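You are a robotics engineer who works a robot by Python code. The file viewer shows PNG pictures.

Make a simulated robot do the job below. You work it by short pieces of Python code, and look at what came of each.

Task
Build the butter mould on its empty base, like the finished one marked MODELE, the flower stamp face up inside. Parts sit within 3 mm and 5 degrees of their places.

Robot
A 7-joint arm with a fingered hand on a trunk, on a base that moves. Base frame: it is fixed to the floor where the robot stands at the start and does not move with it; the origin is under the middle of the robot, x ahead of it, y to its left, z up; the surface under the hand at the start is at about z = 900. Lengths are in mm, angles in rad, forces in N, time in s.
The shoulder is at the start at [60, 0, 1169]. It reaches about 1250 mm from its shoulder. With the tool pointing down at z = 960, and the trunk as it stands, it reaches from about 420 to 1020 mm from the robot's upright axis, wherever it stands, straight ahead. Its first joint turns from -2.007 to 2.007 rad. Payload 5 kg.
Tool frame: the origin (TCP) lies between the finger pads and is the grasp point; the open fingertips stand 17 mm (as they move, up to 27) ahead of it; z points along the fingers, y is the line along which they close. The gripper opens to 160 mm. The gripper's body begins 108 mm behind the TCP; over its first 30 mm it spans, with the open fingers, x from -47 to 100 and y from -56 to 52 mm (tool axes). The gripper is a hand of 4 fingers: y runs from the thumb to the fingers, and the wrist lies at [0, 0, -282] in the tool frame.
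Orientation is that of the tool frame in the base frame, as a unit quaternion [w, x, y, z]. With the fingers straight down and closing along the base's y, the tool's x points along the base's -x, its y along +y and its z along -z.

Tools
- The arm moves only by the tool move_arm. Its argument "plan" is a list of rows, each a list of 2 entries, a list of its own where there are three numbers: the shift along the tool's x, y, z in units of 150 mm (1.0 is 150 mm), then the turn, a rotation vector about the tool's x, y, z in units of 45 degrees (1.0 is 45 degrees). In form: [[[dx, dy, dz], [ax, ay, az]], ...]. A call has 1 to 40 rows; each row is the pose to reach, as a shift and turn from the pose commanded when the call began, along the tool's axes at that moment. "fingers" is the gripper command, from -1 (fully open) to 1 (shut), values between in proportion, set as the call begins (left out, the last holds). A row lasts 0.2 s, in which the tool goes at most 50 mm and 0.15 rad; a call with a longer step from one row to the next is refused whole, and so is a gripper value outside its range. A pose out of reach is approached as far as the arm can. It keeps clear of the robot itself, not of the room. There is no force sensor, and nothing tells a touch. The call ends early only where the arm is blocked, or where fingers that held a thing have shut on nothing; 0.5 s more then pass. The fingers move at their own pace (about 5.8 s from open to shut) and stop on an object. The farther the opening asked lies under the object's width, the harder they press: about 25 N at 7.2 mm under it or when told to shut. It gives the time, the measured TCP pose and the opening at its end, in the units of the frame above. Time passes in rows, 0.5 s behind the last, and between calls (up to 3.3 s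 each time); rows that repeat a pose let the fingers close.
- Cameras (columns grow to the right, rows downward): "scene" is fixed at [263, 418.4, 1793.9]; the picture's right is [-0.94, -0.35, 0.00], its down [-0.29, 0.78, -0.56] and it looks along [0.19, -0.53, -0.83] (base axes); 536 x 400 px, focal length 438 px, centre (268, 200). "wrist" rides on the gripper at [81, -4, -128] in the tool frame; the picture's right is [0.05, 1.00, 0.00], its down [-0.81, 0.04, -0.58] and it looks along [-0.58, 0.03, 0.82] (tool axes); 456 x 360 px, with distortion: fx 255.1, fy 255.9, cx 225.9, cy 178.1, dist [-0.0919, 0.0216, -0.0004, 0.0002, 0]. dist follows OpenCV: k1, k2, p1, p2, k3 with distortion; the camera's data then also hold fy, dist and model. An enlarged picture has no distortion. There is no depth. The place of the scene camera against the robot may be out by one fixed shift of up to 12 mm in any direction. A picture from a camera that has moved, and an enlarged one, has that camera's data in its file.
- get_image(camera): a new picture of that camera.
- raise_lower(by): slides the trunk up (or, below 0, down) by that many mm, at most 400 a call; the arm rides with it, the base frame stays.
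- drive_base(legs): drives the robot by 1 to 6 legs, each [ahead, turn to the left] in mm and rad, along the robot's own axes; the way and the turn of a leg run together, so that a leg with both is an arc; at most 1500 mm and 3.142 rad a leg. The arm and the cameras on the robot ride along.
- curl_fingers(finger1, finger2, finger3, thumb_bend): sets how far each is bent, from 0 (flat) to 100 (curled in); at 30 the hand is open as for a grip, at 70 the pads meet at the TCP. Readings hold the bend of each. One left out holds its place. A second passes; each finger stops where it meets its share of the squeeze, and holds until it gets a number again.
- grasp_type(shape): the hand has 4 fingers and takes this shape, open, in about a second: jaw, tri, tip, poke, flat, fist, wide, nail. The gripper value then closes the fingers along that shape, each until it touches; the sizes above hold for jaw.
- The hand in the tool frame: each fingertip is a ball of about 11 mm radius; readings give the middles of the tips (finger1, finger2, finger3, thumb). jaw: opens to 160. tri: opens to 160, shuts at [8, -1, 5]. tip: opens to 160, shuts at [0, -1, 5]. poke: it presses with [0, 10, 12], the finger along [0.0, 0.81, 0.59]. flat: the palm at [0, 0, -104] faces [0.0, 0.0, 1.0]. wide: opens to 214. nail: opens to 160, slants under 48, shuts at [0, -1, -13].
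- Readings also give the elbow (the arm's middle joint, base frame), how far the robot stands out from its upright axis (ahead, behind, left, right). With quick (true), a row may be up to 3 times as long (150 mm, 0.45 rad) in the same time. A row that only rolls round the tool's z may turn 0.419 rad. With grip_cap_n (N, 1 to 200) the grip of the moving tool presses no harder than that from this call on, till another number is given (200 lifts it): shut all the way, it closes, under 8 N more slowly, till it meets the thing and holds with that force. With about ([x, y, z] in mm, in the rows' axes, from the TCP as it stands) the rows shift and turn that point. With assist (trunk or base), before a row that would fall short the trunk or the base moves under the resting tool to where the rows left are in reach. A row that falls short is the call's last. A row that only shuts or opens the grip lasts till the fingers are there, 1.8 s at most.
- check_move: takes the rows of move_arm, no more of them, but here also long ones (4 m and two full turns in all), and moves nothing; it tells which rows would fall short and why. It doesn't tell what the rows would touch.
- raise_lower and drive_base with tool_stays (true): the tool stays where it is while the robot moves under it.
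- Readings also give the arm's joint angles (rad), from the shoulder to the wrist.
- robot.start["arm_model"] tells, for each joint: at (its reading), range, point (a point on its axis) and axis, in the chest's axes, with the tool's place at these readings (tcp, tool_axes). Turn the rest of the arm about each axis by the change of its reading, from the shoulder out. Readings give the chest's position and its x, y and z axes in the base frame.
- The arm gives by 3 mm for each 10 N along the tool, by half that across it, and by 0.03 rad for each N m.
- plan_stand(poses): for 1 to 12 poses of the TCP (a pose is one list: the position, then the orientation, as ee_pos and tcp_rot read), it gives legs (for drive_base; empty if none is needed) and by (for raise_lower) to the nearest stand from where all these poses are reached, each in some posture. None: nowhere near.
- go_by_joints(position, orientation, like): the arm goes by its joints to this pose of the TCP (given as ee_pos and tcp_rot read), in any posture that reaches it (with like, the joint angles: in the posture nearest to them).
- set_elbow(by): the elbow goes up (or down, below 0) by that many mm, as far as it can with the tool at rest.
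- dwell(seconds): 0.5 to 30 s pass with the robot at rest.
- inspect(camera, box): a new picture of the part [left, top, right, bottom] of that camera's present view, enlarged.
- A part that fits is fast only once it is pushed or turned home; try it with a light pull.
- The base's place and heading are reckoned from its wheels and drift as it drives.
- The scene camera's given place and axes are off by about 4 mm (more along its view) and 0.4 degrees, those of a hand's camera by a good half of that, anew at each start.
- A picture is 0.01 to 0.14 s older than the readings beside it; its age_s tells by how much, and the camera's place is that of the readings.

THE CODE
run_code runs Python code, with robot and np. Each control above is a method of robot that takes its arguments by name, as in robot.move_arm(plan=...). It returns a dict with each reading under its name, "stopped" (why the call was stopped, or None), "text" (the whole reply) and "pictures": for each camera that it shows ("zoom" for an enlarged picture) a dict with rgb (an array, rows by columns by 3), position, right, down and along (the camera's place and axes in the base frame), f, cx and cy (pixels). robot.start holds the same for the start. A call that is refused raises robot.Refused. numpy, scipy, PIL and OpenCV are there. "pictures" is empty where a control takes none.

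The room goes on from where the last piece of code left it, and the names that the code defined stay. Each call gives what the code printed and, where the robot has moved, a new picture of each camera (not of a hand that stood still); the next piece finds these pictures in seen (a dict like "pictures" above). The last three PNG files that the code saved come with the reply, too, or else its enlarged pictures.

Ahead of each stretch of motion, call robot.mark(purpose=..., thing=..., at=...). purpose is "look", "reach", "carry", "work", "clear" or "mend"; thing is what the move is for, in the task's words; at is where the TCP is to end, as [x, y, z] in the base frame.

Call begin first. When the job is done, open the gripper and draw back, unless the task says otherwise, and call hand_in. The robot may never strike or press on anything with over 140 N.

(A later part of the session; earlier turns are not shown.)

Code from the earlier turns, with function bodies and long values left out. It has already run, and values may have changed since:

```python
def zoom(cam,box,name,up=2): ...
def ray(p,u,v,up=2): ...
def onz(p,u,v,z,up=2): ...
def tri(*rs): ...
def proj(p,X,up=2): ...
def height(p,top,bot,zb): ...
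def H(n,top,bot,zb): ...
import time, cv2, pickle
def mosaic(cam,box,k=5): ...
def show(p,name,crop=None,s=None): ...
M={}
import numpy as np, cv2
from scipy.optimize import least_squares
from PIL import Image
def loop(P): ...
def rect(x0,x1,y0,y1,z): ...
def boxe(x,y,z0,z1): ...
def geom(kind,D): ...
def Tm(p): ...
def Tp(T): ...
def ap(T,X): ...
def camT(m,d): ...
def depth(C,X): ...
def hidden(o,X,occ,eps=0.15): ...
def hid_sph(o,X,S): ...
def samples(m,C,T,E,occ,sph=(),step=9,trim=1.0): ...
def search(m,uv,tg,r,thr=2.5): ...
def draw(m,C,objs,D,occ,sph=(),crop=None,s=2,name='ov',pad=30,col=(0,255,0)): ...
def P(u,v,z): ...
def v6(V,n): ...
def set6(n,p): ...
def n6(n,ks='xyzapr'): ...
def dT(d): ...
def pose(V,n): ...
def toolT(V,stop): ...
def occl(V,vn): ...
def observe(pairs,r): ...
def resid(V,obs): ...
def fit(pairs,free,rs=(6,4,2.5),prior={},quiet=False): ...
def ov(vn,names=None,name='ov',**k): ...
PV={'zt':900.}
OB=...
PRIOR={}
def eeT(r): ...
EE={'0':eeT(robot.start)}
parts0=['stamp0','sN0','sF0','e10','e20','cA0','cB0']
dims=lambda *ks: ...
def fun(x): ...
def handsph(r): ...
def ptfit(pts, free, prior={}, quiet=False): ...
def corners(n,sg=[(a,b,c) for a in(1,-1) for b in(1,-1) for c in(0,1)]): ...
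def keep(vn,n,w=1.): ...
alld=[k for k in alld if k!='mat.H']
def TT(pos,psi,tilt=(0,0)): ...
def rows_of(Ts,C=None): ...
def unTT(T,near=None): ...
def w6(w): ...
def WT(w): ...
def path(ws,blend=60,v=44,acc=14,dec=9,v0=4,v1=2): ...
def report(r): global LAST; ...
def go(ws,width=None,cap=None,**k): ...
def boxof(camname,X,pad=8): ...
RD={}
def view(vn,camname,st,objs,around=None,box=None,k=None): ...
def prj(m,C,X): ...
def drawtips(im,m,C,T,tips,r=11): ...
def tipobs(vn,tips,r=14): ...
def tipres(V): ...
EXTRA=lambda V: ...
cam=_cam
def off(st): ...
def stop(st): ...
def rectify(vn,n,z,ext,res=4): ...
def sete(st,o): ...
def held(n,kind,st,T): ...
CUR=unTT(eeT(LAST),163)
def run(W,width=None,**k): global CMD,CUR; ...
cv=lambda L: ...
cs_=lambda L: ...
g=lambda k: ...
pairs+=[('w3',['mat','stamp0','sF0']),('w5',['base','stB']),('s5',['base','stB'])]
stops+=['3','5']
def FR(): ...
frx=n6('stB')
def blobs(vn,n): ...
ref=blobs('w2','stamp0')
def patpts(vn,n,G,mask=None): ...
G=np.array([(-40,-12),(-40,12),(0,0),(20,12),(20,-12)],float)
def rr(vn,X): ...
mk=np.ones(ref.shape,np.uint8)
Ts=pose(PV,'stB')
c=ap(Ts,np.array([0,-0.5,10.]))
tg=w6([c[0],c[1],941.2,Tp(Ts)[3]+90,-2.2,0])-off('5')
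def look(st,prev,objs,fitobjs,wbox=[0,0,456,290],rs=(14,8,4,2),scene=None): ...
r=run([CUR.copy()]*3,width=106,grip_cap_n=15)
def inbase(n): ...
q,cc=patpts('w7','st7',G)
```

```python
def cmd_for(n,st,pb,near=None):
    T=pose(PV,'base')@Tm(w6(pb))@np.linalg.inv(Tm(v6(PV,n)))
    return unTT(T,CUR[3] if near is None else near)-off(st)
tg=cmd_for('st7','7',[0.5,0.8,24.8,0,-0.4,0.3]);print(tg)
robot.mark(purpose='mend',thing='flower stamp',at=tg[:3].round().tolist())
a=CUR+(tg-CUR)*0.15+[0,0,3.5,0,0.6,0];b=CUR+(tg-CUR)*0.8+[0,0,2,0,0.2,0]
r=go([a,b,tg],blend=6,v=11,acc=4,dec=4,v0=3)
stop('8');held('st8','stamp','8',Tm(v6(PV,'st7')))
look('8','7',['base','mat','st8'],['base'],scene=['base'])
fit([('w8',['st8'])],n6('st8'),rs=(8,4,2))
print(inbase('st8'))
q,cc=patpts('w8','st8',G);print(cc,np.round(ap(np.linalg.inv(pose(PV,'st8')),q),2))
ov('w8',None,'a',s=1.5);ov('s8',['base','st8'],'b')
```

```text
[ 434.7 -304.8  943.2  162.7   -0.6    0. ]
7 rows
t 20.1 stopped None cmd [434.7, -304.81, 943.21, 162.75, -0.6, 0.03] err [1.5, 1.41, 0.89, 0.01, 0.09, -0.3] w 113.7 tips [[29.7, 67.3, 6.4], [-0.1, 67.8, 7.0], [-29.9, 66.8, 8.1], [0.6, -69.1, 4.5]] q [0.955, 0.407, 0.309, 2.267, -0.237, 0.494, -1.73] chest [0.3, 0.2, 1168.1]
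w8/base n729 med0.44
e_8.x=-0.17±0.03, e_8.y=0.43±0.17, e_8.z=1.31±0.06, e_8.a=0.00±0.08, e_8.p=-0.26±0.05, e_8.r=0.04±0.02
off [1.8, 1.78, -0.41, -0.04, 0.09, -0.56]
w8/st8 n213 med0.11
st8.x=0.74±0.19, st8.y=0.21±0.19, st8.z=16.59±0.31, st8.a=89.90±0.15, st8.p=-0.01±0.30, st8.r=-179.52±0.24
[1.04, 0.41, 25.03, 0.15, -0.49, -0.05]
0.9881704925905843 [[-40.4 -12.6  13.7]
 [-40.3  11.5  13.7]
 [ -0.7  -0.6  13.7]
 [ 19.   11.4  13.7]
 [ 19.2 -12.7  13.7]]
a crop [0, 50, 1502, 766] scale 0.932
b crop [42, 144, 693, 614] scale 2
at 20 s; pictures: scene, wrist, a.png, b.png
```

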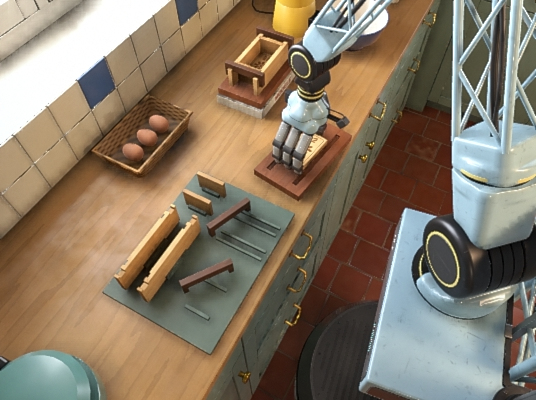

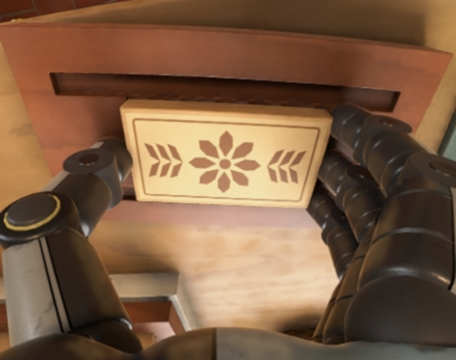

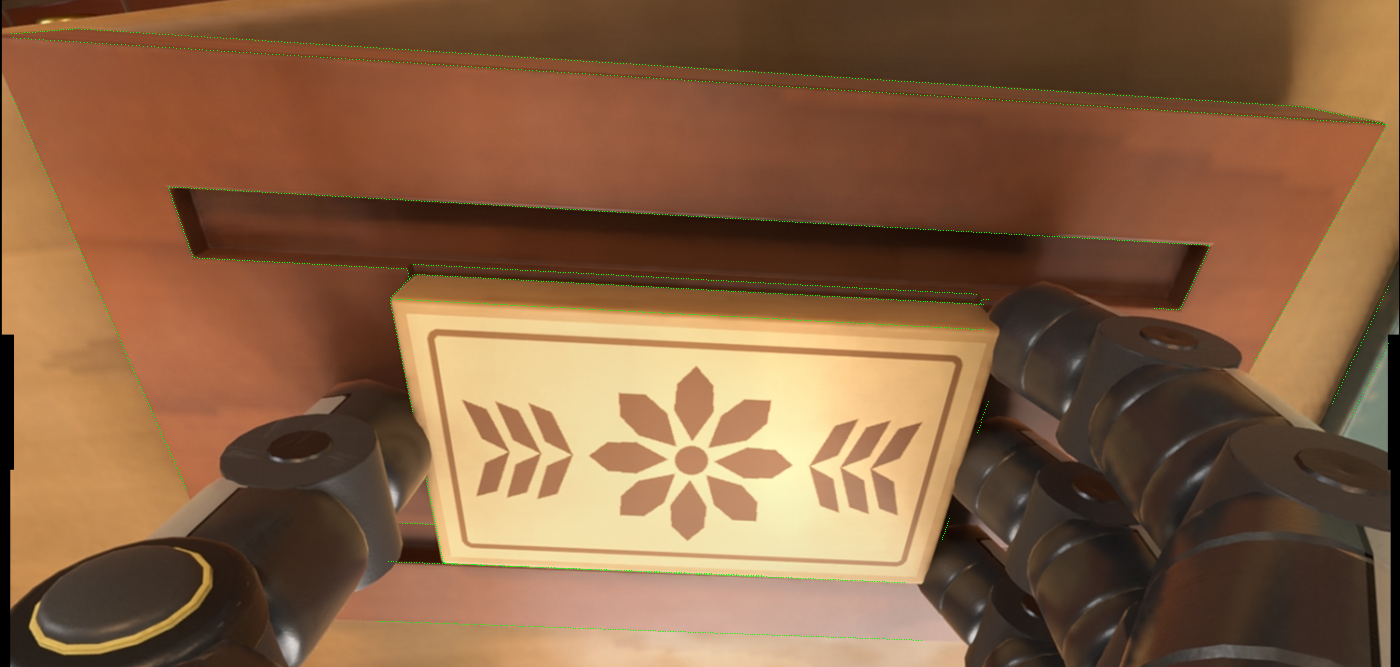

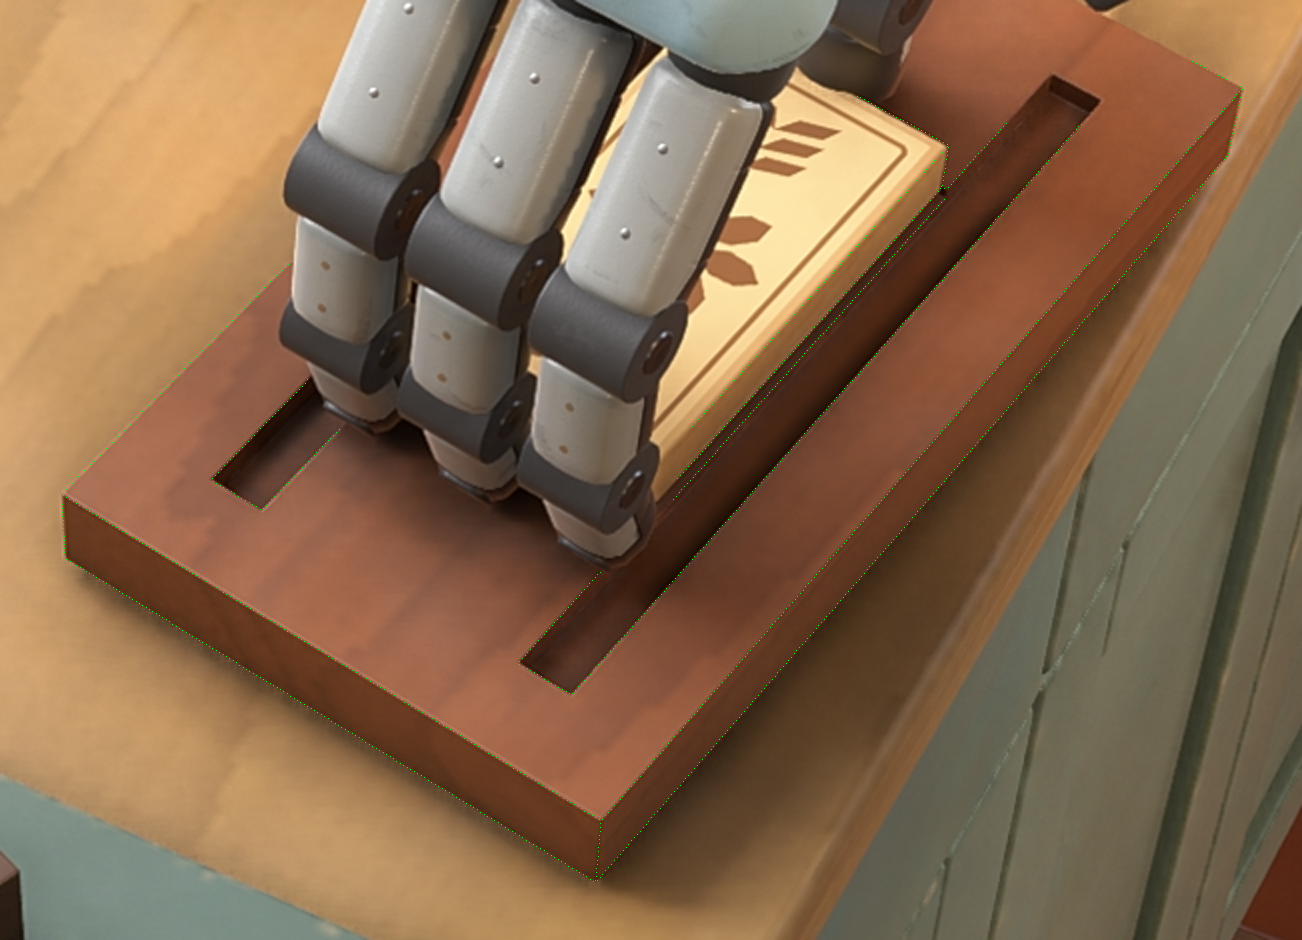

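```python
sv={k:PV[k] for k in('stamp.L','stamp.W','stamp.H')}
fit([('w8',['st8']),('s8',['st8']),('w5',['stB']),('s5',['stB']),('w6',['stB'])],n6('st8')+n6('stB')+list(sv),rs=(3,2,2))
print(inbase('st8'))
q,cc=patpts('w8','st8',G);print(cc,np.round(ap(np.linalg.inv(pose(PV,'base')),q),2).tolist())
zoom('wrist',[100,80,170,135],'a');zoom('wrist',[290,85,360,140],'b')
```

```text
w8/st8 n218 med0.10; s8/st8 n48 med0.23; w5/stB n172 med0.32; s5/stB n104 med0.34; w6/stB n258 med0.17
st8.x=0.21±0.16, st8.y=-0.43±0.11, st8.z=17.91±0.32, st8.a=89.84±0.14, st8.p=0.08±0.28, st8.r=-180.01±0.28, stB.x=39.06±0.05, stB.y=-2.21±0.12, stB.z=22.24±0.27, stB.a=4.61±0.09, stB.p=-2.15±0.18, stB.r=0.13±0.27, stamp.L=117.16±0.17, stamp.W=65.38±0.22, stamp.H=14.36±0.22
[0.42, -0.14, 23.7, 0.21, -0.58, -0.54]
0.988493456093331 [[-39.62, -12.79, 37.77], [-39.65, 11.32, 37.55], [0.23, -0.61, 38.07], [20.08, 11.49, 38.15], [20.25, -12.63, 38.38]]
a (360, 456, 3) {'f': 1570.2, 'cx': 802.6, 'cy': 624.4}
b (360, 456, 3) {'f': 1562.7, 'cx': -395.6, 'cy': 591.5}
at 20 s; pictures: a.png, b.png
```

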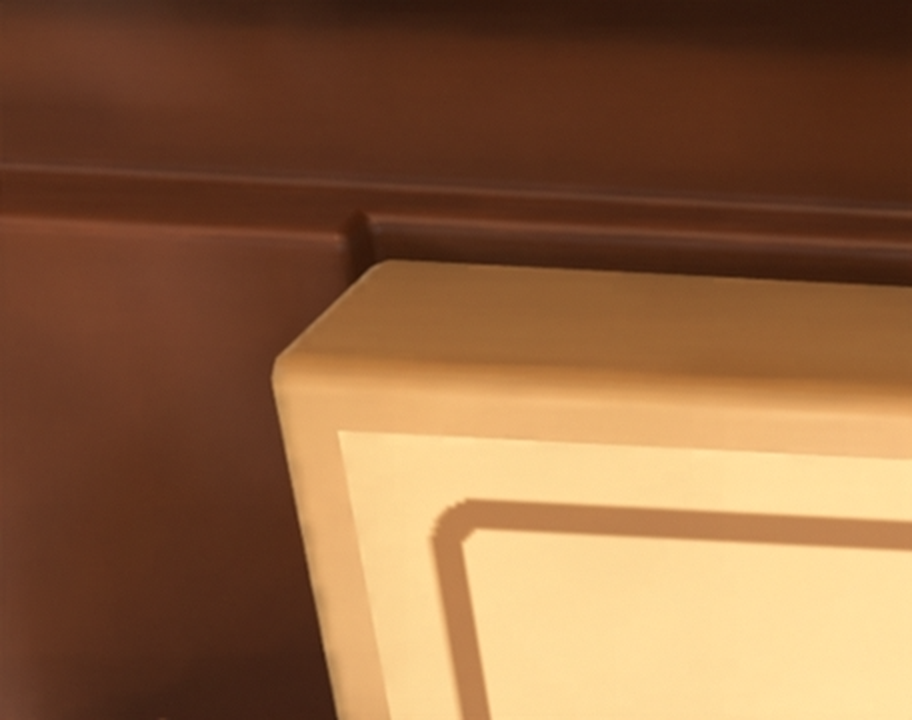

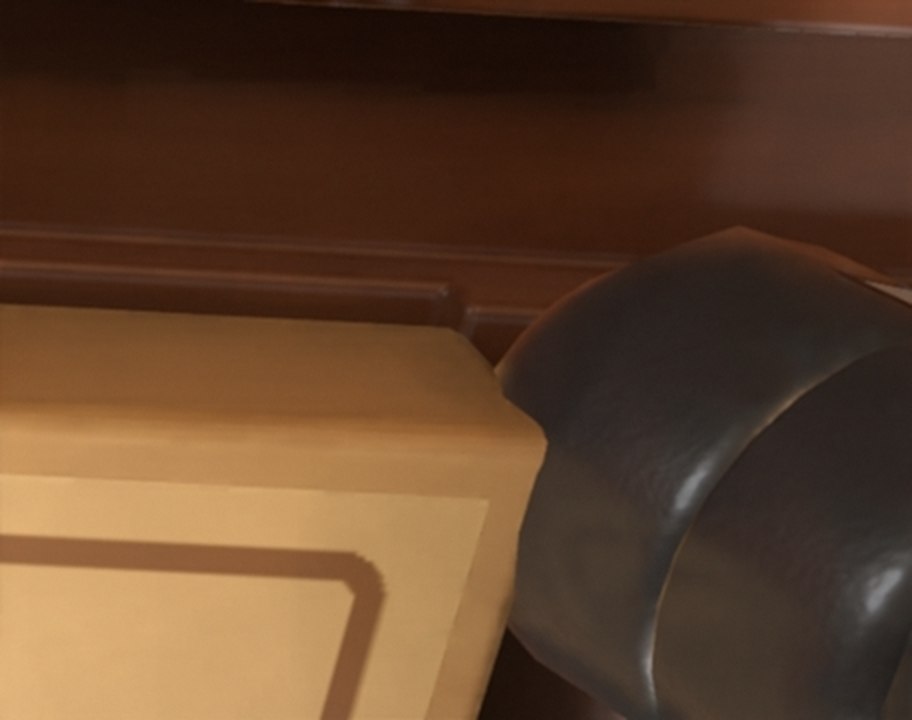

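```python
tg=cmd_for('st8','8',[0.1,0.25,22.8,0.05,-0.5,0])
robot.mark(purpose='carry',thing='flower stamp',at=tg[:3].round().tolist())
r=run([tg,tg])
robot.mark(purpose='clear',thing='flower stamp',at=tg[:3].round().tolist())
r=run([tg,tg],width=126)
OB['ST']=('stamp','base');set6('ST',[0,0,19.6,0,0,0])
look('9','8',['base','mat','ST'],['base'],scene=['base'],rs=(6,3,2))
fit([('w9',['ST']),('s9',['ST'])],n6('ST'),rs=(10,5,3,2))
q,cc=patpts('w9','ST',G);print(cc,np.round(ap(np.linalg.inv(pose(PV,'base')),q),2).tolist())
ov('w9',None,'a',s=1.5);ov('s9',['base','ST'],'b')
```

```text
t 20.6 stopped None cmd [434.41, -305.02, 942.31, 162.59, -0.51, 0.57] err [1.39, 1.72, 1.69, 0.16, -0.13, -0.24] w 113.7 tips [[29.7, 67.3, 6.4], [-0.1, 67.8, 7.0], [-29.9, 66.8, 8.1], [-0.1, -69.3, 4.2]] q [0.953, 0.412, 0.309, 2.26, -0.237, 0.51, -1.728] chest [0.1, 0.3, 1168.1]
t 22.3 stopped None cmd [434.41, -305.02, 942.31, 162.59, -0.51, 0.57] err [0.19, 2.42, -0.11, 0.16, -0.13, -0.24] w 126.5 tips [[29.4, 73.4, 6.2], [0.1, 73.1, 6.0], [-29.2, 74.1, 6.4], [0.3, -76.8, 3.9]] q [0.951, 0.414, 0.307, 2.258, -0.239, 0.51, -1.728] chest [0.2, 0.2, 1168.0]
w9/base n764 med0.41
e_9.x=-1.65±0.03, e_9.y=0.04±0.16, e_9.z=0.42±0.06, e_9.a=-0.01±0.08, e_9.p=-0.11±0.05, e_9.r=0.04±0.02
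off [1.78, 1.97, -0.54, 0.12, -0.14, -0.35]
w9/ST n244 med0.17; s9/ST n53 med0.28
ST.x=0.10±0.07, ST.y=0.35±0.08, ST.z=20.00±0.12, ST.a=0.14±0.13, ST.p=-0.01±0.26, ST.r=0.27±0.15
0.9872582121001985 [[-39.73, -12.4, 34.29], [-39.74, 11.67, 34.41], [0.13, -0.28, 34.36], [20.01, 11.79, 34.42], [20.11, -12.27, 34.3]]
a crop [0, 56, 1502, 774] scale 0.932
b crop [42, 145, 693, 614] scale 2
at 22 s; pictures: scene, wrist, a.png, b.png
```

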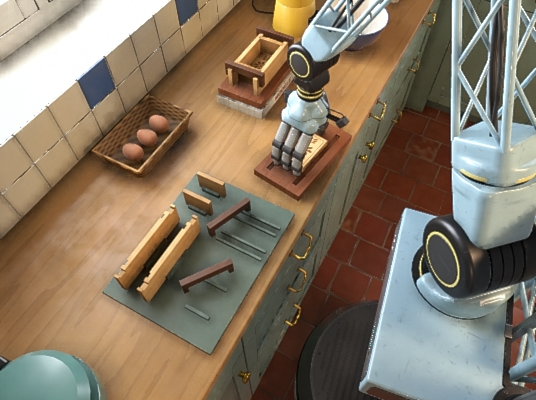

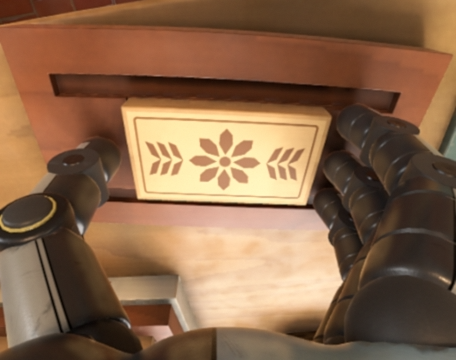

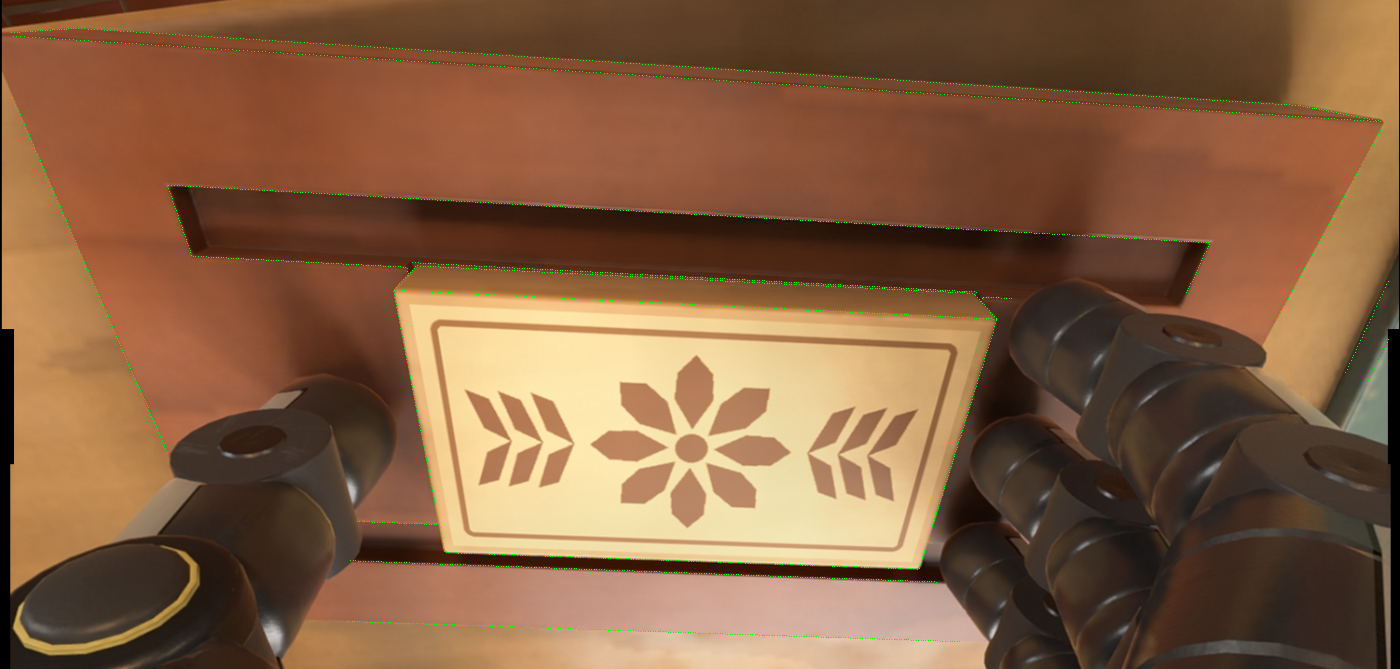

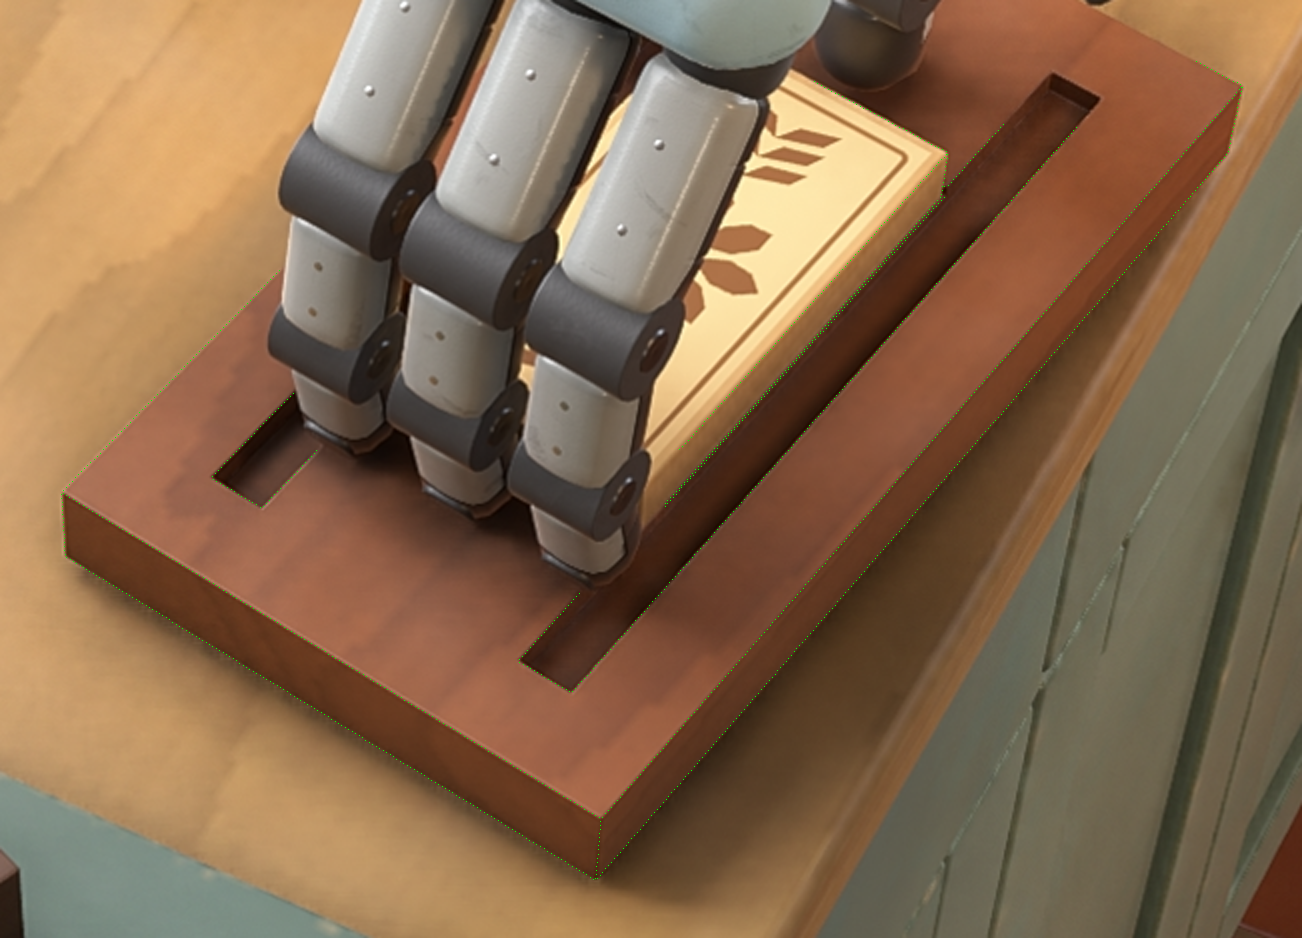

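```python
set6('ST',[0.1,0.2,19.9,0.14,0,0])
up=CUR+[0,0,32,0,0,0]
robot.mark(purpose='clear',thing='flower stamp',at=up[:3].round().tolist())
r=go([up],v0=7,acc=8,v1=10)
o=np.array([2.2,1.0,1.0,-0.1,0.2,-0.3])
tg=w6([PV['sN0.x'],PV['sN0.y'],1005,PV['sN0.a']+180])-o
robot.mark(purpose='reach',thing='long side of the butter mould',at=[617,94,957])
r=go([[450,-270,1050,155],[tg[0],tg[1],1055,tg[3]],tg],width=30,blend=[60,45],v=42,v0=10)
stop('10');sete('10',o)
ob=['base','mat','ST']+parts0[1:]
view('w10','wrist','10',ob,box=[0,0,456,300]);view('s10','scene','10',ob,box=[95,165,260,310])
fit([('w10',['mat','sN0','sF0','cB0'])],n6('e_10'),rs=(12,6,3,2));print(np.round(off('10'),2))
ov('w10',None,'a',s=1.5);show(M['s10'],'b',s=1.3)
```

```text
4 rows
t 23.5 stopped None cmd [434.41, -305.02, 974.31, 162.59, -0.51, 0.57] err [1.49, 2.62, -0.41, 0.27, -0.11, -0.13] w 125.0 tips [[29.4, 73.4, 6.2], [0.1, 73.1, 6.0], [-29.2, 74.1, 6.4], [-0.3, -75.6, 4.2]] q [0.981, 0.354, 0.337, 2.248, -0.201, 0.576, -1.765] chest [0.4, 0.2, 1168.0]
17 rows
t 27.3 stopped None cmd [615.12, 93.39, 1004.0, 81.52, -0.2, 0.3] err [2.28, 2.01, 0.9, 0.04, -0.04, -0.2] w 30.1 tips [[29.3, 24.8, 5.8], [0.0, 25.0, 6.0], [-29.1, 25.6, 5.7], [-0.2, -28.0, 4.1]] q [0.091, 0.417, 0.312, 2.044, -0.192, 0.705, 0.489] chest [0.7, 0.4, 1168.2]
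w10/mat n108 med0.18; w10/sN0 n126 med0.49; w10/sF0 n88 med0.40; w10/cB0 n161 med0.50
e_10.x=-0.68±0.09, e_10.y=-0.66±0.07, e_10.z=0.86±0.12, e_10.a=0.05±0.04, e_10.p=0.14±0.05, e_10.r=0.12±0.03
[ 1.5  1.4  0.  -0.1  0.  -0.1]
a crop [0, 0, 1220, 990] scale 1.148
b (870, 994, 3) scale 1.3
at 27 s; pictures: scene, wrist, a.png, b.png
```

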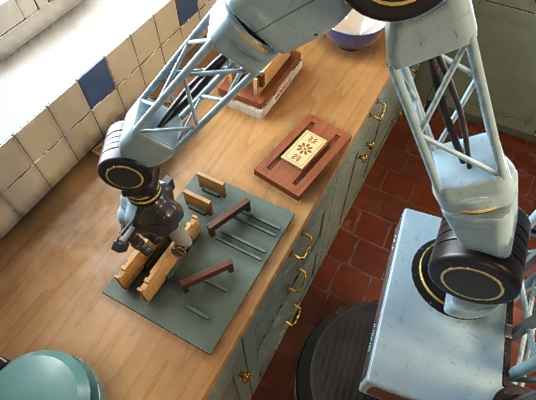

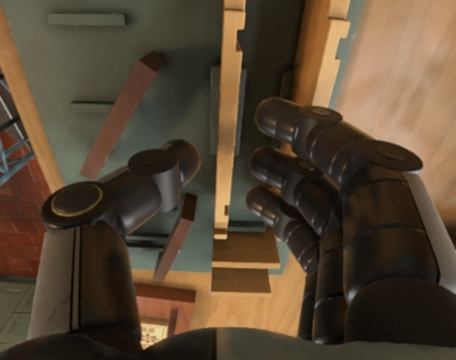

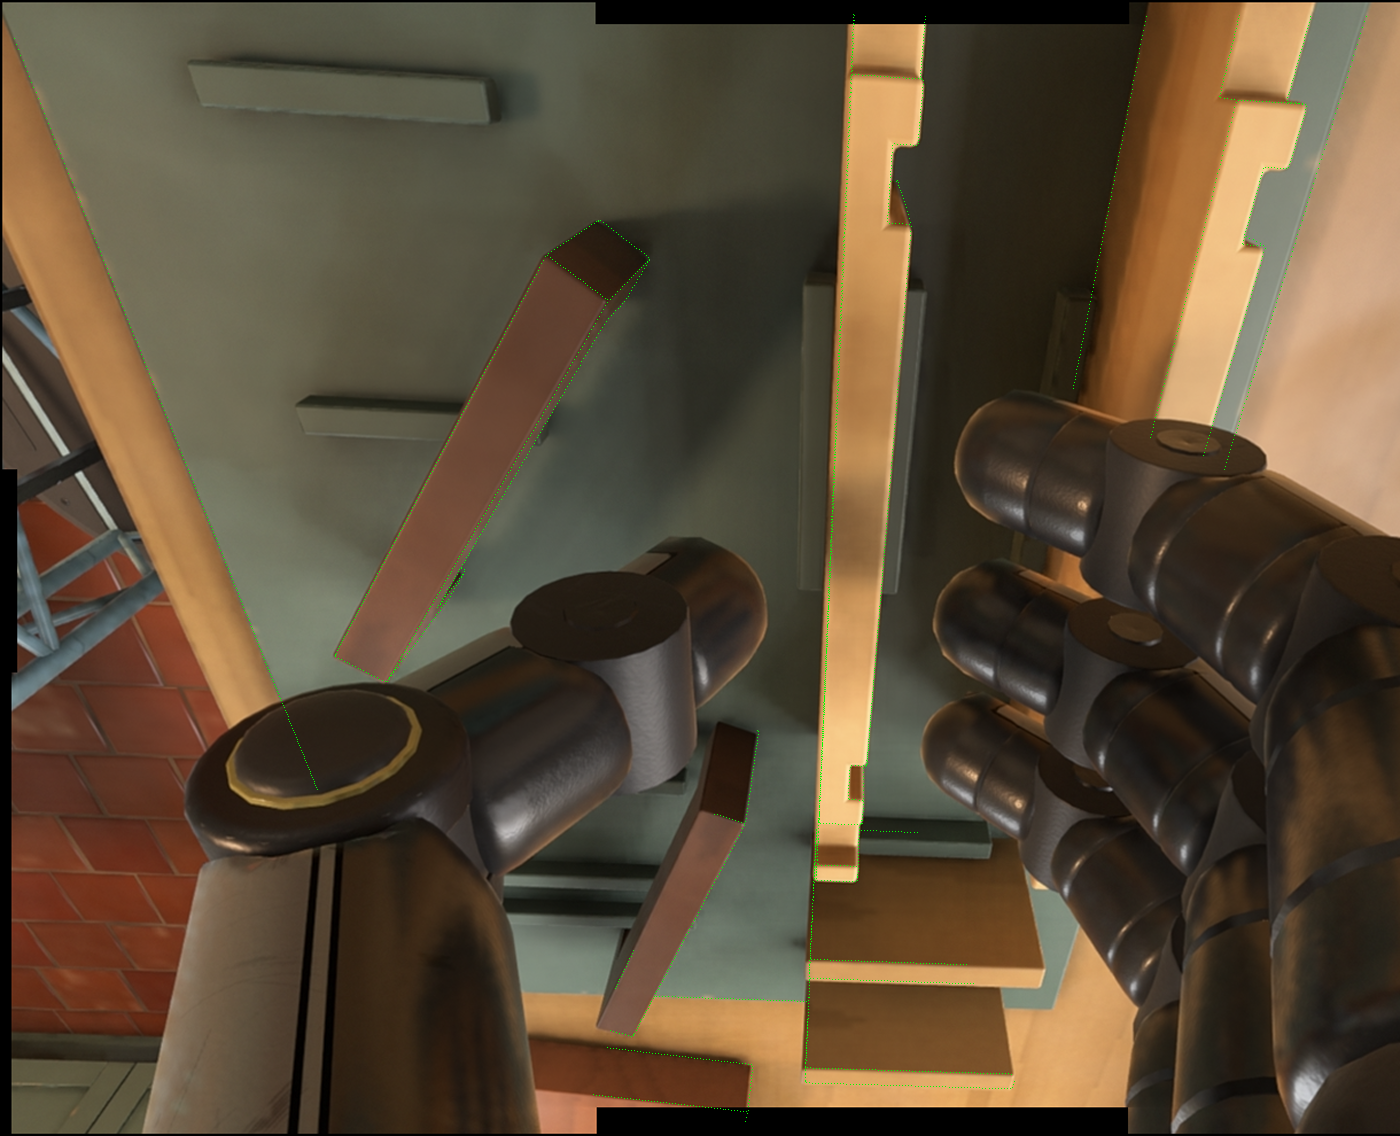

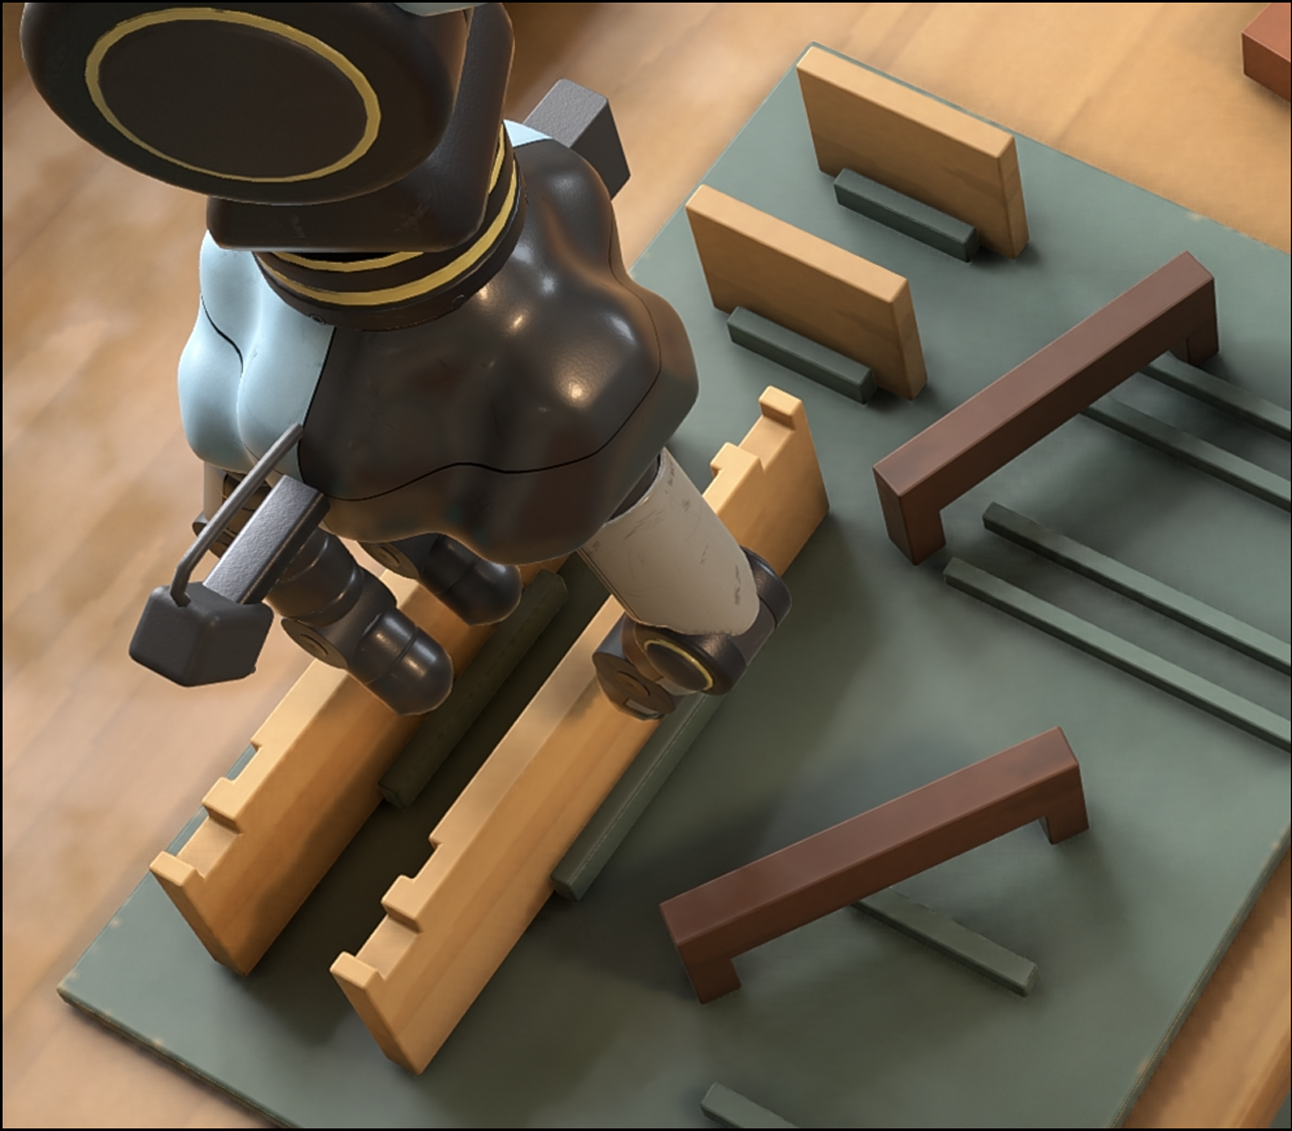

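```python
def bp_tool(vn,uv,x):
    m=M[vn];C=np.linalg.inv(toolT(PV,m['stop']))@cam(PV,vn)
    d=C[:3,:3]@np.r_[(np.array(uv)-[m['cx'],m['cy']])/m['f'],1];o=C[:3,3];return o+d*(x-o[0])/d[0]
for nm,uv,x in[('f1 dist',(1187,443),41.5),('f1 rim',(1266,460),41.5),('f2 dist',(1135,630),11.5),('f1 mid',(1430,575),42.5),('th dist',(600,614),13.5),('th rim',(511,622),13.5),('th mid',(325,755),17)]:
    print(nm,bp_tool('w10',np.array(uv)/1.148,x))
print(np.round(Tp(np.linalg.inv(toolT(PV,'10'))@pose(PV,'sN0')),2).tolist())
```

```text
f1 dist [ 41.5  43.3 -11.5]
f1 rim [ 41.5  52.4 -16.2]
f2 dist [ 11.5  43.2 -12. ]
f1 mid [ 42.5  56.7 -48.6]
th dist [ 13.5 -38.  -17.9]
th rim [ 13.5 -49.8 -21.2]
th mid [ 17.  -58.7 -54.8]
[-0.73, 0.41, 97.48, -179.98, 0.24, 179.81]
at 27 s; pictures: none, as the robot has not moved
```

```python
def grip_pose(c,psi,tilt=-3.5,gp=(0,0,5.)):
    T=TT(c,psi,(tilt,0));return np.r_[np.array(c)-T[:3,:3]@np.array(gp),psi,tilt,0]
c=ap(pose(PV,'sN0'),np.array([0,0,PV['side.H']-15]))
tg=grip_pose(c,PV['sN0.a']+180)-off('10')
r=go([tg],width=20,v=14,dec=4,acc=6)
stop('11');sete('11',off('10'))
view('w11','wrist','11',ob,box=[0,0,456,300])
fit([('w11',['mat','sN0','sF0','cB0'])],n6('e_11'),rs=(8,4,2));print(np.round(off('11'),2))
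print('tips',ap(np.linalg.inv(pose(PV,'sN0'))@toolT(PV,'11'),np.array(r['fingertips'])))
ov('w11',None,'a',s=1.5)
```

```text
6 rows
t 28.8 stopped None cmd [615.49, 93.0, 959.27, 81.5, -3.51, 0.06] err [0.21, 1.3, -0.07, -0.02, 0.18, -0.06] w 19.0 tips [[29.7, 19.5, 7.1], [0.0, 21.3, 6.8], [-30.0, 20.2, 6.8], [-0.2, -21.4, 3.7]] q [0.044, 0.463, 0.26, 2.1, -0.257, 0.552, 0.552] chest [0.7, 0.2, 1168.2]
w11/mat n70 med0.13; w11/sN0 n267 med1.09; w11/sF0 n88 med0.27; w11/cB0 n154 med0.71
e_11.x=-0.46±0.05, e_11.y=1.72±0.04, e_11.z=0.08±0.09, e_11.a=-0.07±0.04, e_11.p=0.09±0.06, e_11.r=0.01±0.03
[ 1.8  0.6 -0.  -0.   0.1  0. ]
tips [[-28.9  20.   46.8]
 [  0.8  21.8  47.1]
 [ 30.8  20.7  47. ]
 [  1.  -21.   47.7]]
a crop [0, 0, 1298, 990] scale 1.079
at 29 s; pictures: scene, wrist, a.png
```

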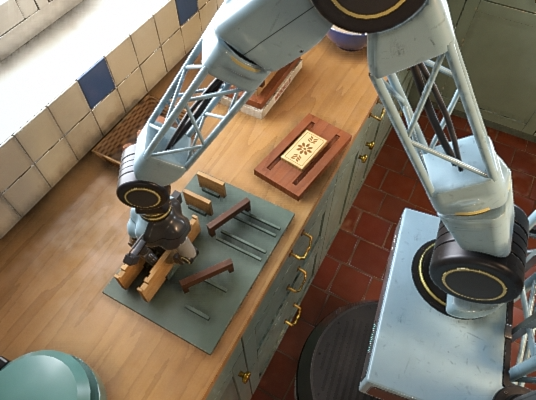

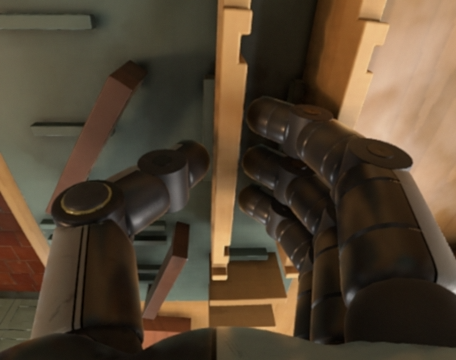

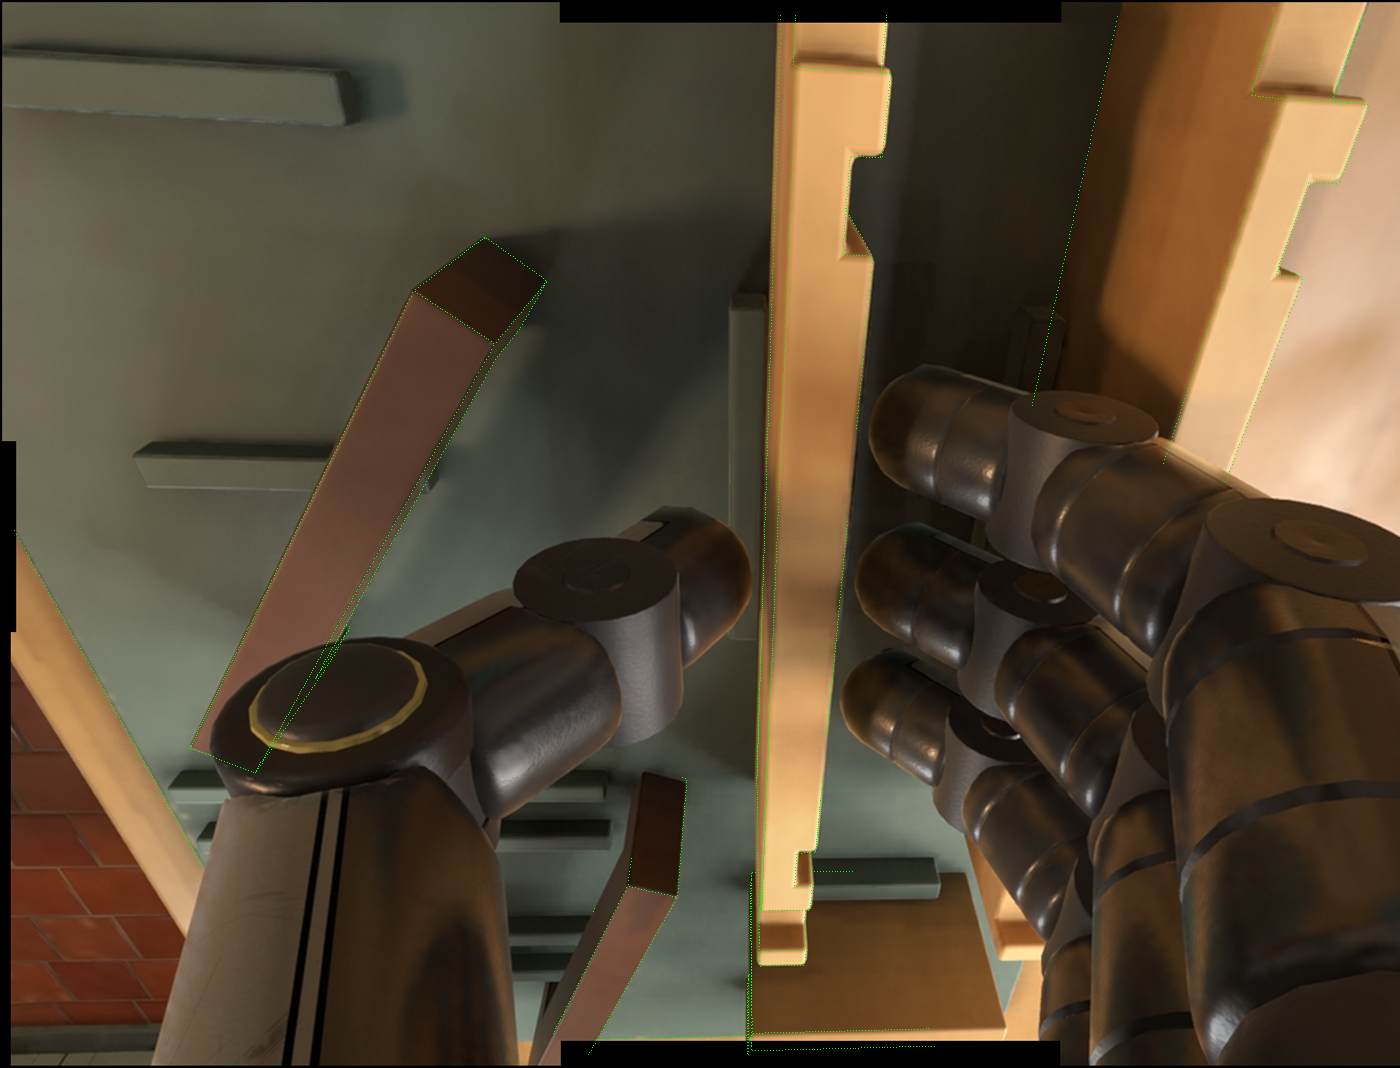

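```python
r=run([CUR+[0,0,0,0,-0.4,0]]*2,width=0,grip_cap_n=20)
lib4=r'''
def bisect(E,B):
    B=np.array(B);lo=B[:,0::2];hi=B[:,1::2];out=np.zeros((len(E),3))
    for i,(a,b) in enumerate(E):
        ax=np.argmax(np.abs(b-a));o=[j for j in range(3) if j!=ax];mid=a+(b-a)*.47;ins=[]
        for s in(1,-1):
            for t in(1,-1):
                d=np.zeros(3);d[o[0]]=s;d[o[1]]=t;p=mid+d*.2
                if ((p>lo)&(p<hi)).all(1).any(): ins.append(d)
        if len(ins)==1: out[i]=-ins[0]/np.sqrt(2)
    return out
def samp2(vn,n,oc,step=9,trim=1.5):
    m=M[vn];C=cam(PV,vn);T=pose(PV,n);k=OB[n][0];E,B=geom(k,PV)
    idx,ts,uv,tg=samples(m,C,T,E,oc,m.get('sph',()),step,trim)
    if not len(idx): return None
    b=bisect(E,B)[idx];X=E[idx,0]+(E[idx,1]-E[idx,0])*ts[:,None]
    v=ap(np.linalg.inv(T),C[:3,3])-X;nn=np.cross(E[idx,1]-E[idx,0],v);nn/=np.linalg.norm(nn,axis=1)[:,None]
    c=(nn*b).sum(1);nn*=np.sign(c)[:,None];sil=np.abs(c)>=0.7071
    dv=np.where(sil[:,None],nn,b)-np.sqrt(2)*b
    uv=prj(m,C,ap(T,X+dv*PV[k+'.R']));w=np.where(sil,1,.3)
    ok=sil|(np.abs(c)<.64)
    return idx[ok],ts[ok],uv[ok],tg[ok],dv[ok],w[ok]
def observe(pairs,r):
    obs=[]
    for vn,names in pairs:
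        m=M[vn];oc=occl(PV,vn)
        for n in names:
            S=samp2(vn,n,oc)
            if S is None or not len(S[0]): continue
            idx,ts,uv,tg,dv,w=S
            q,nn,ok,g=search(m,uv,tg,r)
            w=w*np.clip(g/10,.4,1)
            if ok.sum(): obs.append((vn,n,idx[ok],ts[ok],q[ok],nn[ok],dv[ok],w[ok]))
    return obs
def resid(V,obs):
    out=[];cc={};pc={};gc={}
    for vn,n,idx,ts,q,nn,dv,w in obs:
        if vn not in cc: cc[vn]=cam(V,vn)
        if n not in pc: pc[n]=pose(V,n)
        k=OB[n][0]
        if k not in gc: gc[k]=geom(k,V)[0]
        E=gc[k];X=ap(pc[n],E[idx,0]+(E[idx,1]-E[idx,0])*ts[:,None]+dv*V[k+'.R'])
        out.append(((prj(M[vn],cc[vn],X)-q)*nn).sum(1))
    return out
def fit(pairs,free,rs=(6,4,2.5),prior={},quiet=False,hide=()):
    pr={**PRIOR,**prior};pk=[k for k in free if k in pr]
    for r in rs:
        obs=observe(pairs,r);w=np.concatenate([o[7] for o in obs])
        def fun(x):
            V=dict(PV);V.update(zip(free,x))
            e=np.concatenate(resid(V,obs));c=max(0.6,r/4)
            e=np.sign(e)*c*np.sqrt(np.log1p((e/c)**2))*w
            return np.r_[e/1.2,EXTRA(V) if 'cw.x' in free else [],[(V[k]-pr[k][0])/pr[k][1] for k in pk]]
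        x0=np.array([PV.get(k,0.) for k in free])
        s=least_squares(lambda d:fun(x0+d),np.zeros(len(free)),x_scale='jac',max_nfev=15,ftol=1e-5)
        PV.update(zip(free,map(float,x0+s.x)))
    sd=np.sqrt(np.diag(np.linalg.pinv(s.jac.T@s.jac)))
    if not quiet:
        print('; '.join(f'{o[0]}/{o[1]} n{len(e)} {np.median(np.abs(e)):.2f}' for o,e in zip(obs,resid(PV,obs))))
        print(', '.join(f'{k}={PV[k]:.2f}±{d:.2f}' for k,d in zip(free,sd) if not k.startswith(tuple(hide))))
def ov(vn,names=None,name='ov',s=2,crop=None,pad=30):
    m=M[vn];oc=occl(PV,vn);U=[samp2(vn,n,oc,4/s,.01) for n in(names or m['objs'])];U=np.vstack([u[2] for u in U if u is not None]);h,w=m['rgb'].shape[:2]
    if crop is None: crop=[max(0,int(U[:,0].min()-pad)),max(0,int(U[:,1].min()-pad)),min(w,int(U[:,0].max()+pad)),min(h,int(U[:,1].max()+pad))]
    s=min(s,1200/max(crop[2]-crop[0],crop[3]-crop[1]))
    im=cv2.resize(m['rgb'][crop[1]:crop[3],crop[0]:crop[2]],None,fx=s,fy=s,interpolation=cv2.INTER_CUBIC if s>=1 else cv2.INTER_AREA)
    Q=np.floor((U-crop[:2])*s).astype(int);ok=(Q[:,0]>=0)&(Q[:,1]>=0)&(Q[:,0]<im.shape[1])&(Q[:,1]<im.shape[0])
    im[Q[ok,1],Q[ok,0]]=(0,255,0);Image.fromarray(im).save(name+'.png');print(name,'crop',crop,'scale',round(s,3))
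def handsph(r):
    T=eeT(r);out=[]
    for i,t in enumerate(np.array(r['fingertips'])):
        sg=-1 if i==3 else 1;y=abs(t[1]);f=np.clip((y-25)/65,-.2,1.6)
        b=np.array([[30,0,-30,0][i],sg*40,-108.])
        k=t+[0,sg*((10 if i==3 else 18)-8*f),-20];k2=t+[0,sg*(32-30*f),-57]
        for A,B,r0,r1 in[(t,k,15 if i==3 else 13,18),(k,k2,18,23),(k2,b,23,20)]:
            for u in np.linspace(0,1,5): out.append((ap(T,A+(B-A)*u),r0+(r1-r0)*u))
    for z in(-140,-180,-220,-260,-300): out.append((ap(T,np.array([0,0,z])),62))
    return out
'''
open('lib4.py','w').write(lib4);exec(lib4)
for v,m in M.items():
    if 'stop' in m and m['stop'] in RD:
        hs=handsph(RD[m['stop']][1]);m['sph']=hs+[(ap(EE[m['stop']],np.array([75,0,-135.])),36)] if m['cam']=='scene' else hs[:-5]
for k,R in dict(base=.5,side=1.,end=1.,clamp=.5,stamp=1.,mat=1.).items(): PV[k+'.R']=R;PRIOR[k+'.R']=(R,.4);alld.append(k+'.R')
pairs+=[('w6',['base','stB']),('w9',['base','ST']),('s9',['ST']),('w10',['mat','sN0','sF0','cB0','cA0','e10','e20']),('w11',['mat','sN0','sF0','cB0','cA0'])];stops+=['6','9','10','11'];frx+=n6('ST','xyza')
t=time.time();fit(pairs,FR(),rs=(4,2.5,2),hide=('e_',));print(time.time()-t)
for s_ in stops: print(s_,np.round(off(s_),2).tolist())
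```

```text
t 29.8 stopped None cmd [615.49, 93.0, 959.27, 81.5, -3.91, 0.06] err [0.51, 1.7, 0.13, -0.02, -0.16, -0.25] w 7.1 tips [[29.9, 12.7, 6.9], [-0.4, 13.2, 7.1], [-30.0, 12.6, 7.1], [-0.1, -17.7, 4.7]] q [0.033, 0.457, 0.251, 2.107, -0.267, 0.539, 0.564] chest [0.7, 0.4, 1168.1]
s0_base/base n468 0.16; s0_parts/mat n487 0.19; s0_parts/stamp0 n124 0.48; s0_parts/sN0 n185 0.30; s0_parts/sF0 n184 0.21; s0_parts/e10 n77 0.22; s0_parts/e20 n78 0.17; s0_parts/cA0 n117 0.44; s0_parts/cB0 n125 0.33; s0_model/mb n200 0.16; s0_model/ms1 n86 0.08; s0_model/ms2 n75 0.12; s0_model/me1 n18 0.09; s0_model/me2 n32 0.51; s0_model/mc1 n96 0.30; s0_model/mc2 n87 0.30; w0/base n380 0.17; w0/mat n46 0.45; w0/mb n216 0.15; w0/ms1 n114 0.14; w0/ms2 n108 0.18; w0/me1 n26 0.08; w0/me2 n32 0.13; w0/mc1 n90 0.60; w0/mc2 n46 0.63; w1/mat n283 0.15; w1/stamp0 n114 0.25; w1/sN0 n124 0.22; w1/sF0 n164 0.17; w1/cB0 n99 0.17; w2/mat n120 0.21; w2/stamp0 n213 0.19; w2/sN0 n27 0.12; w2/sF0 n73 0.12; w3/mat n129 0.21; w3/stamp0 n246 0.35; w3/sF0 n34 0.11; w5/base n520 0.16; w5/stB n164 0.21; w5/mat n52 0.22; s5/base n329 0.13; s5/stB n97 0.38; w6/base n516 0.17; w6/stB n250 0.15; w9/base n593 0.14; w9/ST n246 0.29; s9/ST n53 0.45; w10/mat n113 0.20; w10/sN0 n163 0.12; w10/sF0 n61 0.09; w10/cB0 n100 0.14; w10/cA0 n94 0.38; w10/e10 n57 0.41; w10/e20 n51 0.47; w11/mat n41 0.12; w11/sN0 n194 0.18; w11/sF0 n69 0.48; w11/cB0 n98 0.18; w11/cA0 n89 0.24
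cs.f=-0.02±0.14, cs.as=-0.15±0.07, cs.u=-0.03±0.11, cs.v=0.13±0.12, cw.f=-0.09±0.11, cw.as=0.09±0.07, cw.u=-0.00±0.06, cw.v=0.03±0.11, tipR=0.04±0.26, cs.x=-4.78±1.17, cs.y=0.49±1.21, cs.z=-10.54±2.01, cs.a=-0.12±0.06, cs.p=-0.21±0.07, cs.r=0.41±0.07, cw.x=0.63±0.26, cw.y=-2.33±0.36, cw.z=0.32±0.65, cw.a=-0.11±0.07, cw.p=-0.16±0.07, cw.r=-0.13±0.07, zt=899.46±0.80, mb.x=642.42±0.90, mb.y=-535.20±0.86, mb.z=32.83±0.33, mb.a=81.42±0.09, base.x=435.40±0.62, base.y=-303.18±0.60, base.a=72.65±0.08, mat.x=568.07±0.45, mat.y=40.96±0.44, mat.a=81.42±0.08, stamp0.x=647.34±0.60, stamp0.y=265.40±0.63, stamp0.a=-12.26±0.09, sN0.x=616.75±0.48, sN0.y=94.40±0.48, sN0.a=-98.53±0.08, sF0.x=676.08±0.51, sF0.y=85.43±0.50, sF0.a=-98.57±0.09, e10.x=624.06±0.50, e10.y=-58.29±0.48, e10.a=-8.55±0.23, e20.x=615.08±0.51, e20.y=-117.55±0.49, e20.a=-8.59±0.26, cA0.x=540.38±0.46, cA0.y=-49.61±0.45, cA0.a=60.41±0.11, cB0.x=527.33±0.47, cB0.y=104.04±0.47, cB0.a=46.73±0.09, base.z=2.52±0.19, base.L=249.54±0.38, base.W=139.61±0.22, base.H=22.64±0.20, base.sl=102.37±0.19, base.si=33.33±0.07, base.so=46.43±0.08, base.rl=59.70±0.13, base.rd=2.76±0.13, side.L=203.96±0.33, side.W=12.13±0.04, side.H=62.64±0.21, side.g0=60.25±0.15, side.g1=70.77±0.33, side.gd=3.99±0.04, side.n0=80.28±0.16, side.n1=95.70±0.18, side.nd=8.01±0.09, end.L=74.18±0.24, end.W=9.97±0.18, end.H=56.38±0.25, clamp.L=117.48±0.25, clamp.W=13.56±0.07, clamp.H=42.26±0.21, clamp.li=46.85±0.17, clamp.lh=20.49±0.21, stamp.L=117.54±0.21, stamp.W=65.50±0.17, stamp.H=14.48±0.17, mat.L=378.21±0.58, mat.W=279.43±0.47, base.R=0.55±0.17, side.R=1.57±0.13, end.R=1.13±0.28, clamp.R=0.52±0.21, stamp.R=0.70±0.26, mat.R=0.69±0.30, ms1.x=-0.13±0.18, ms1.y=-40.42±0.19, ms1.z=15.92±0.26, ms2.x=-0.24±0.19, ms2.y=39.34±0.20, ms2.z=15.75±0.29, me1.x=65.18±0.18, me1.y=-0.22±0.46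, me1.z=22.27±0.29, me2.x=-65.38±0.28, me2.y=-0.31±0.44, me2.z=22.18±0.36, mc1.x=87.61±0.19, mc1.y=-0.35±0.19, mc1.z=50.23±0.25, mc2.x=-88.21±0.29, mc2.y=-0.53±0.24, mc2.z=49.93±0.32, mat.H=7.74±0.21, stB.x=39.11±0.10, stB.y=-2.33±0.08, stB.z=22.31±0.20, stB.a=4.62±0.06, stB.p=-2.15±0.13, stB.r=-0.27±0.14, ST.x=0.05±0.10, ST.y=0.22±0.09, ST.z=20.00±0.20, ST.a=0.11±0.06
57.90930438041687
0 [-0.57, 0.72, -0.38, -0.08, -0.01, -0.1]
1 [-0.86, -1.27, 0.83, 0.07, 0.15, 0.0]
2 [0.02, -0.57, 1.22, -0.24, 0.14, -0.04]
3 [0.57, -0.81, 1.48, -0.16, 0.2, -0.28]
5 [1.06, 1.82, -0.19, -0.1, 0.0, -0.12]
6 [0.8, 2.1, 0.04, -0.26, 0.32, 0.01]
9 [1.18, 2.28, 0.31, 0.08, -0.13, -0.17]
10 [1.42, 1.8, 0.18, 0.03, 0.13, -0.2]
11 [1.4, 0.78, 0.21, 0.01, 0.15, -0.03]
at 30 s; pictures: scene, wrist
```

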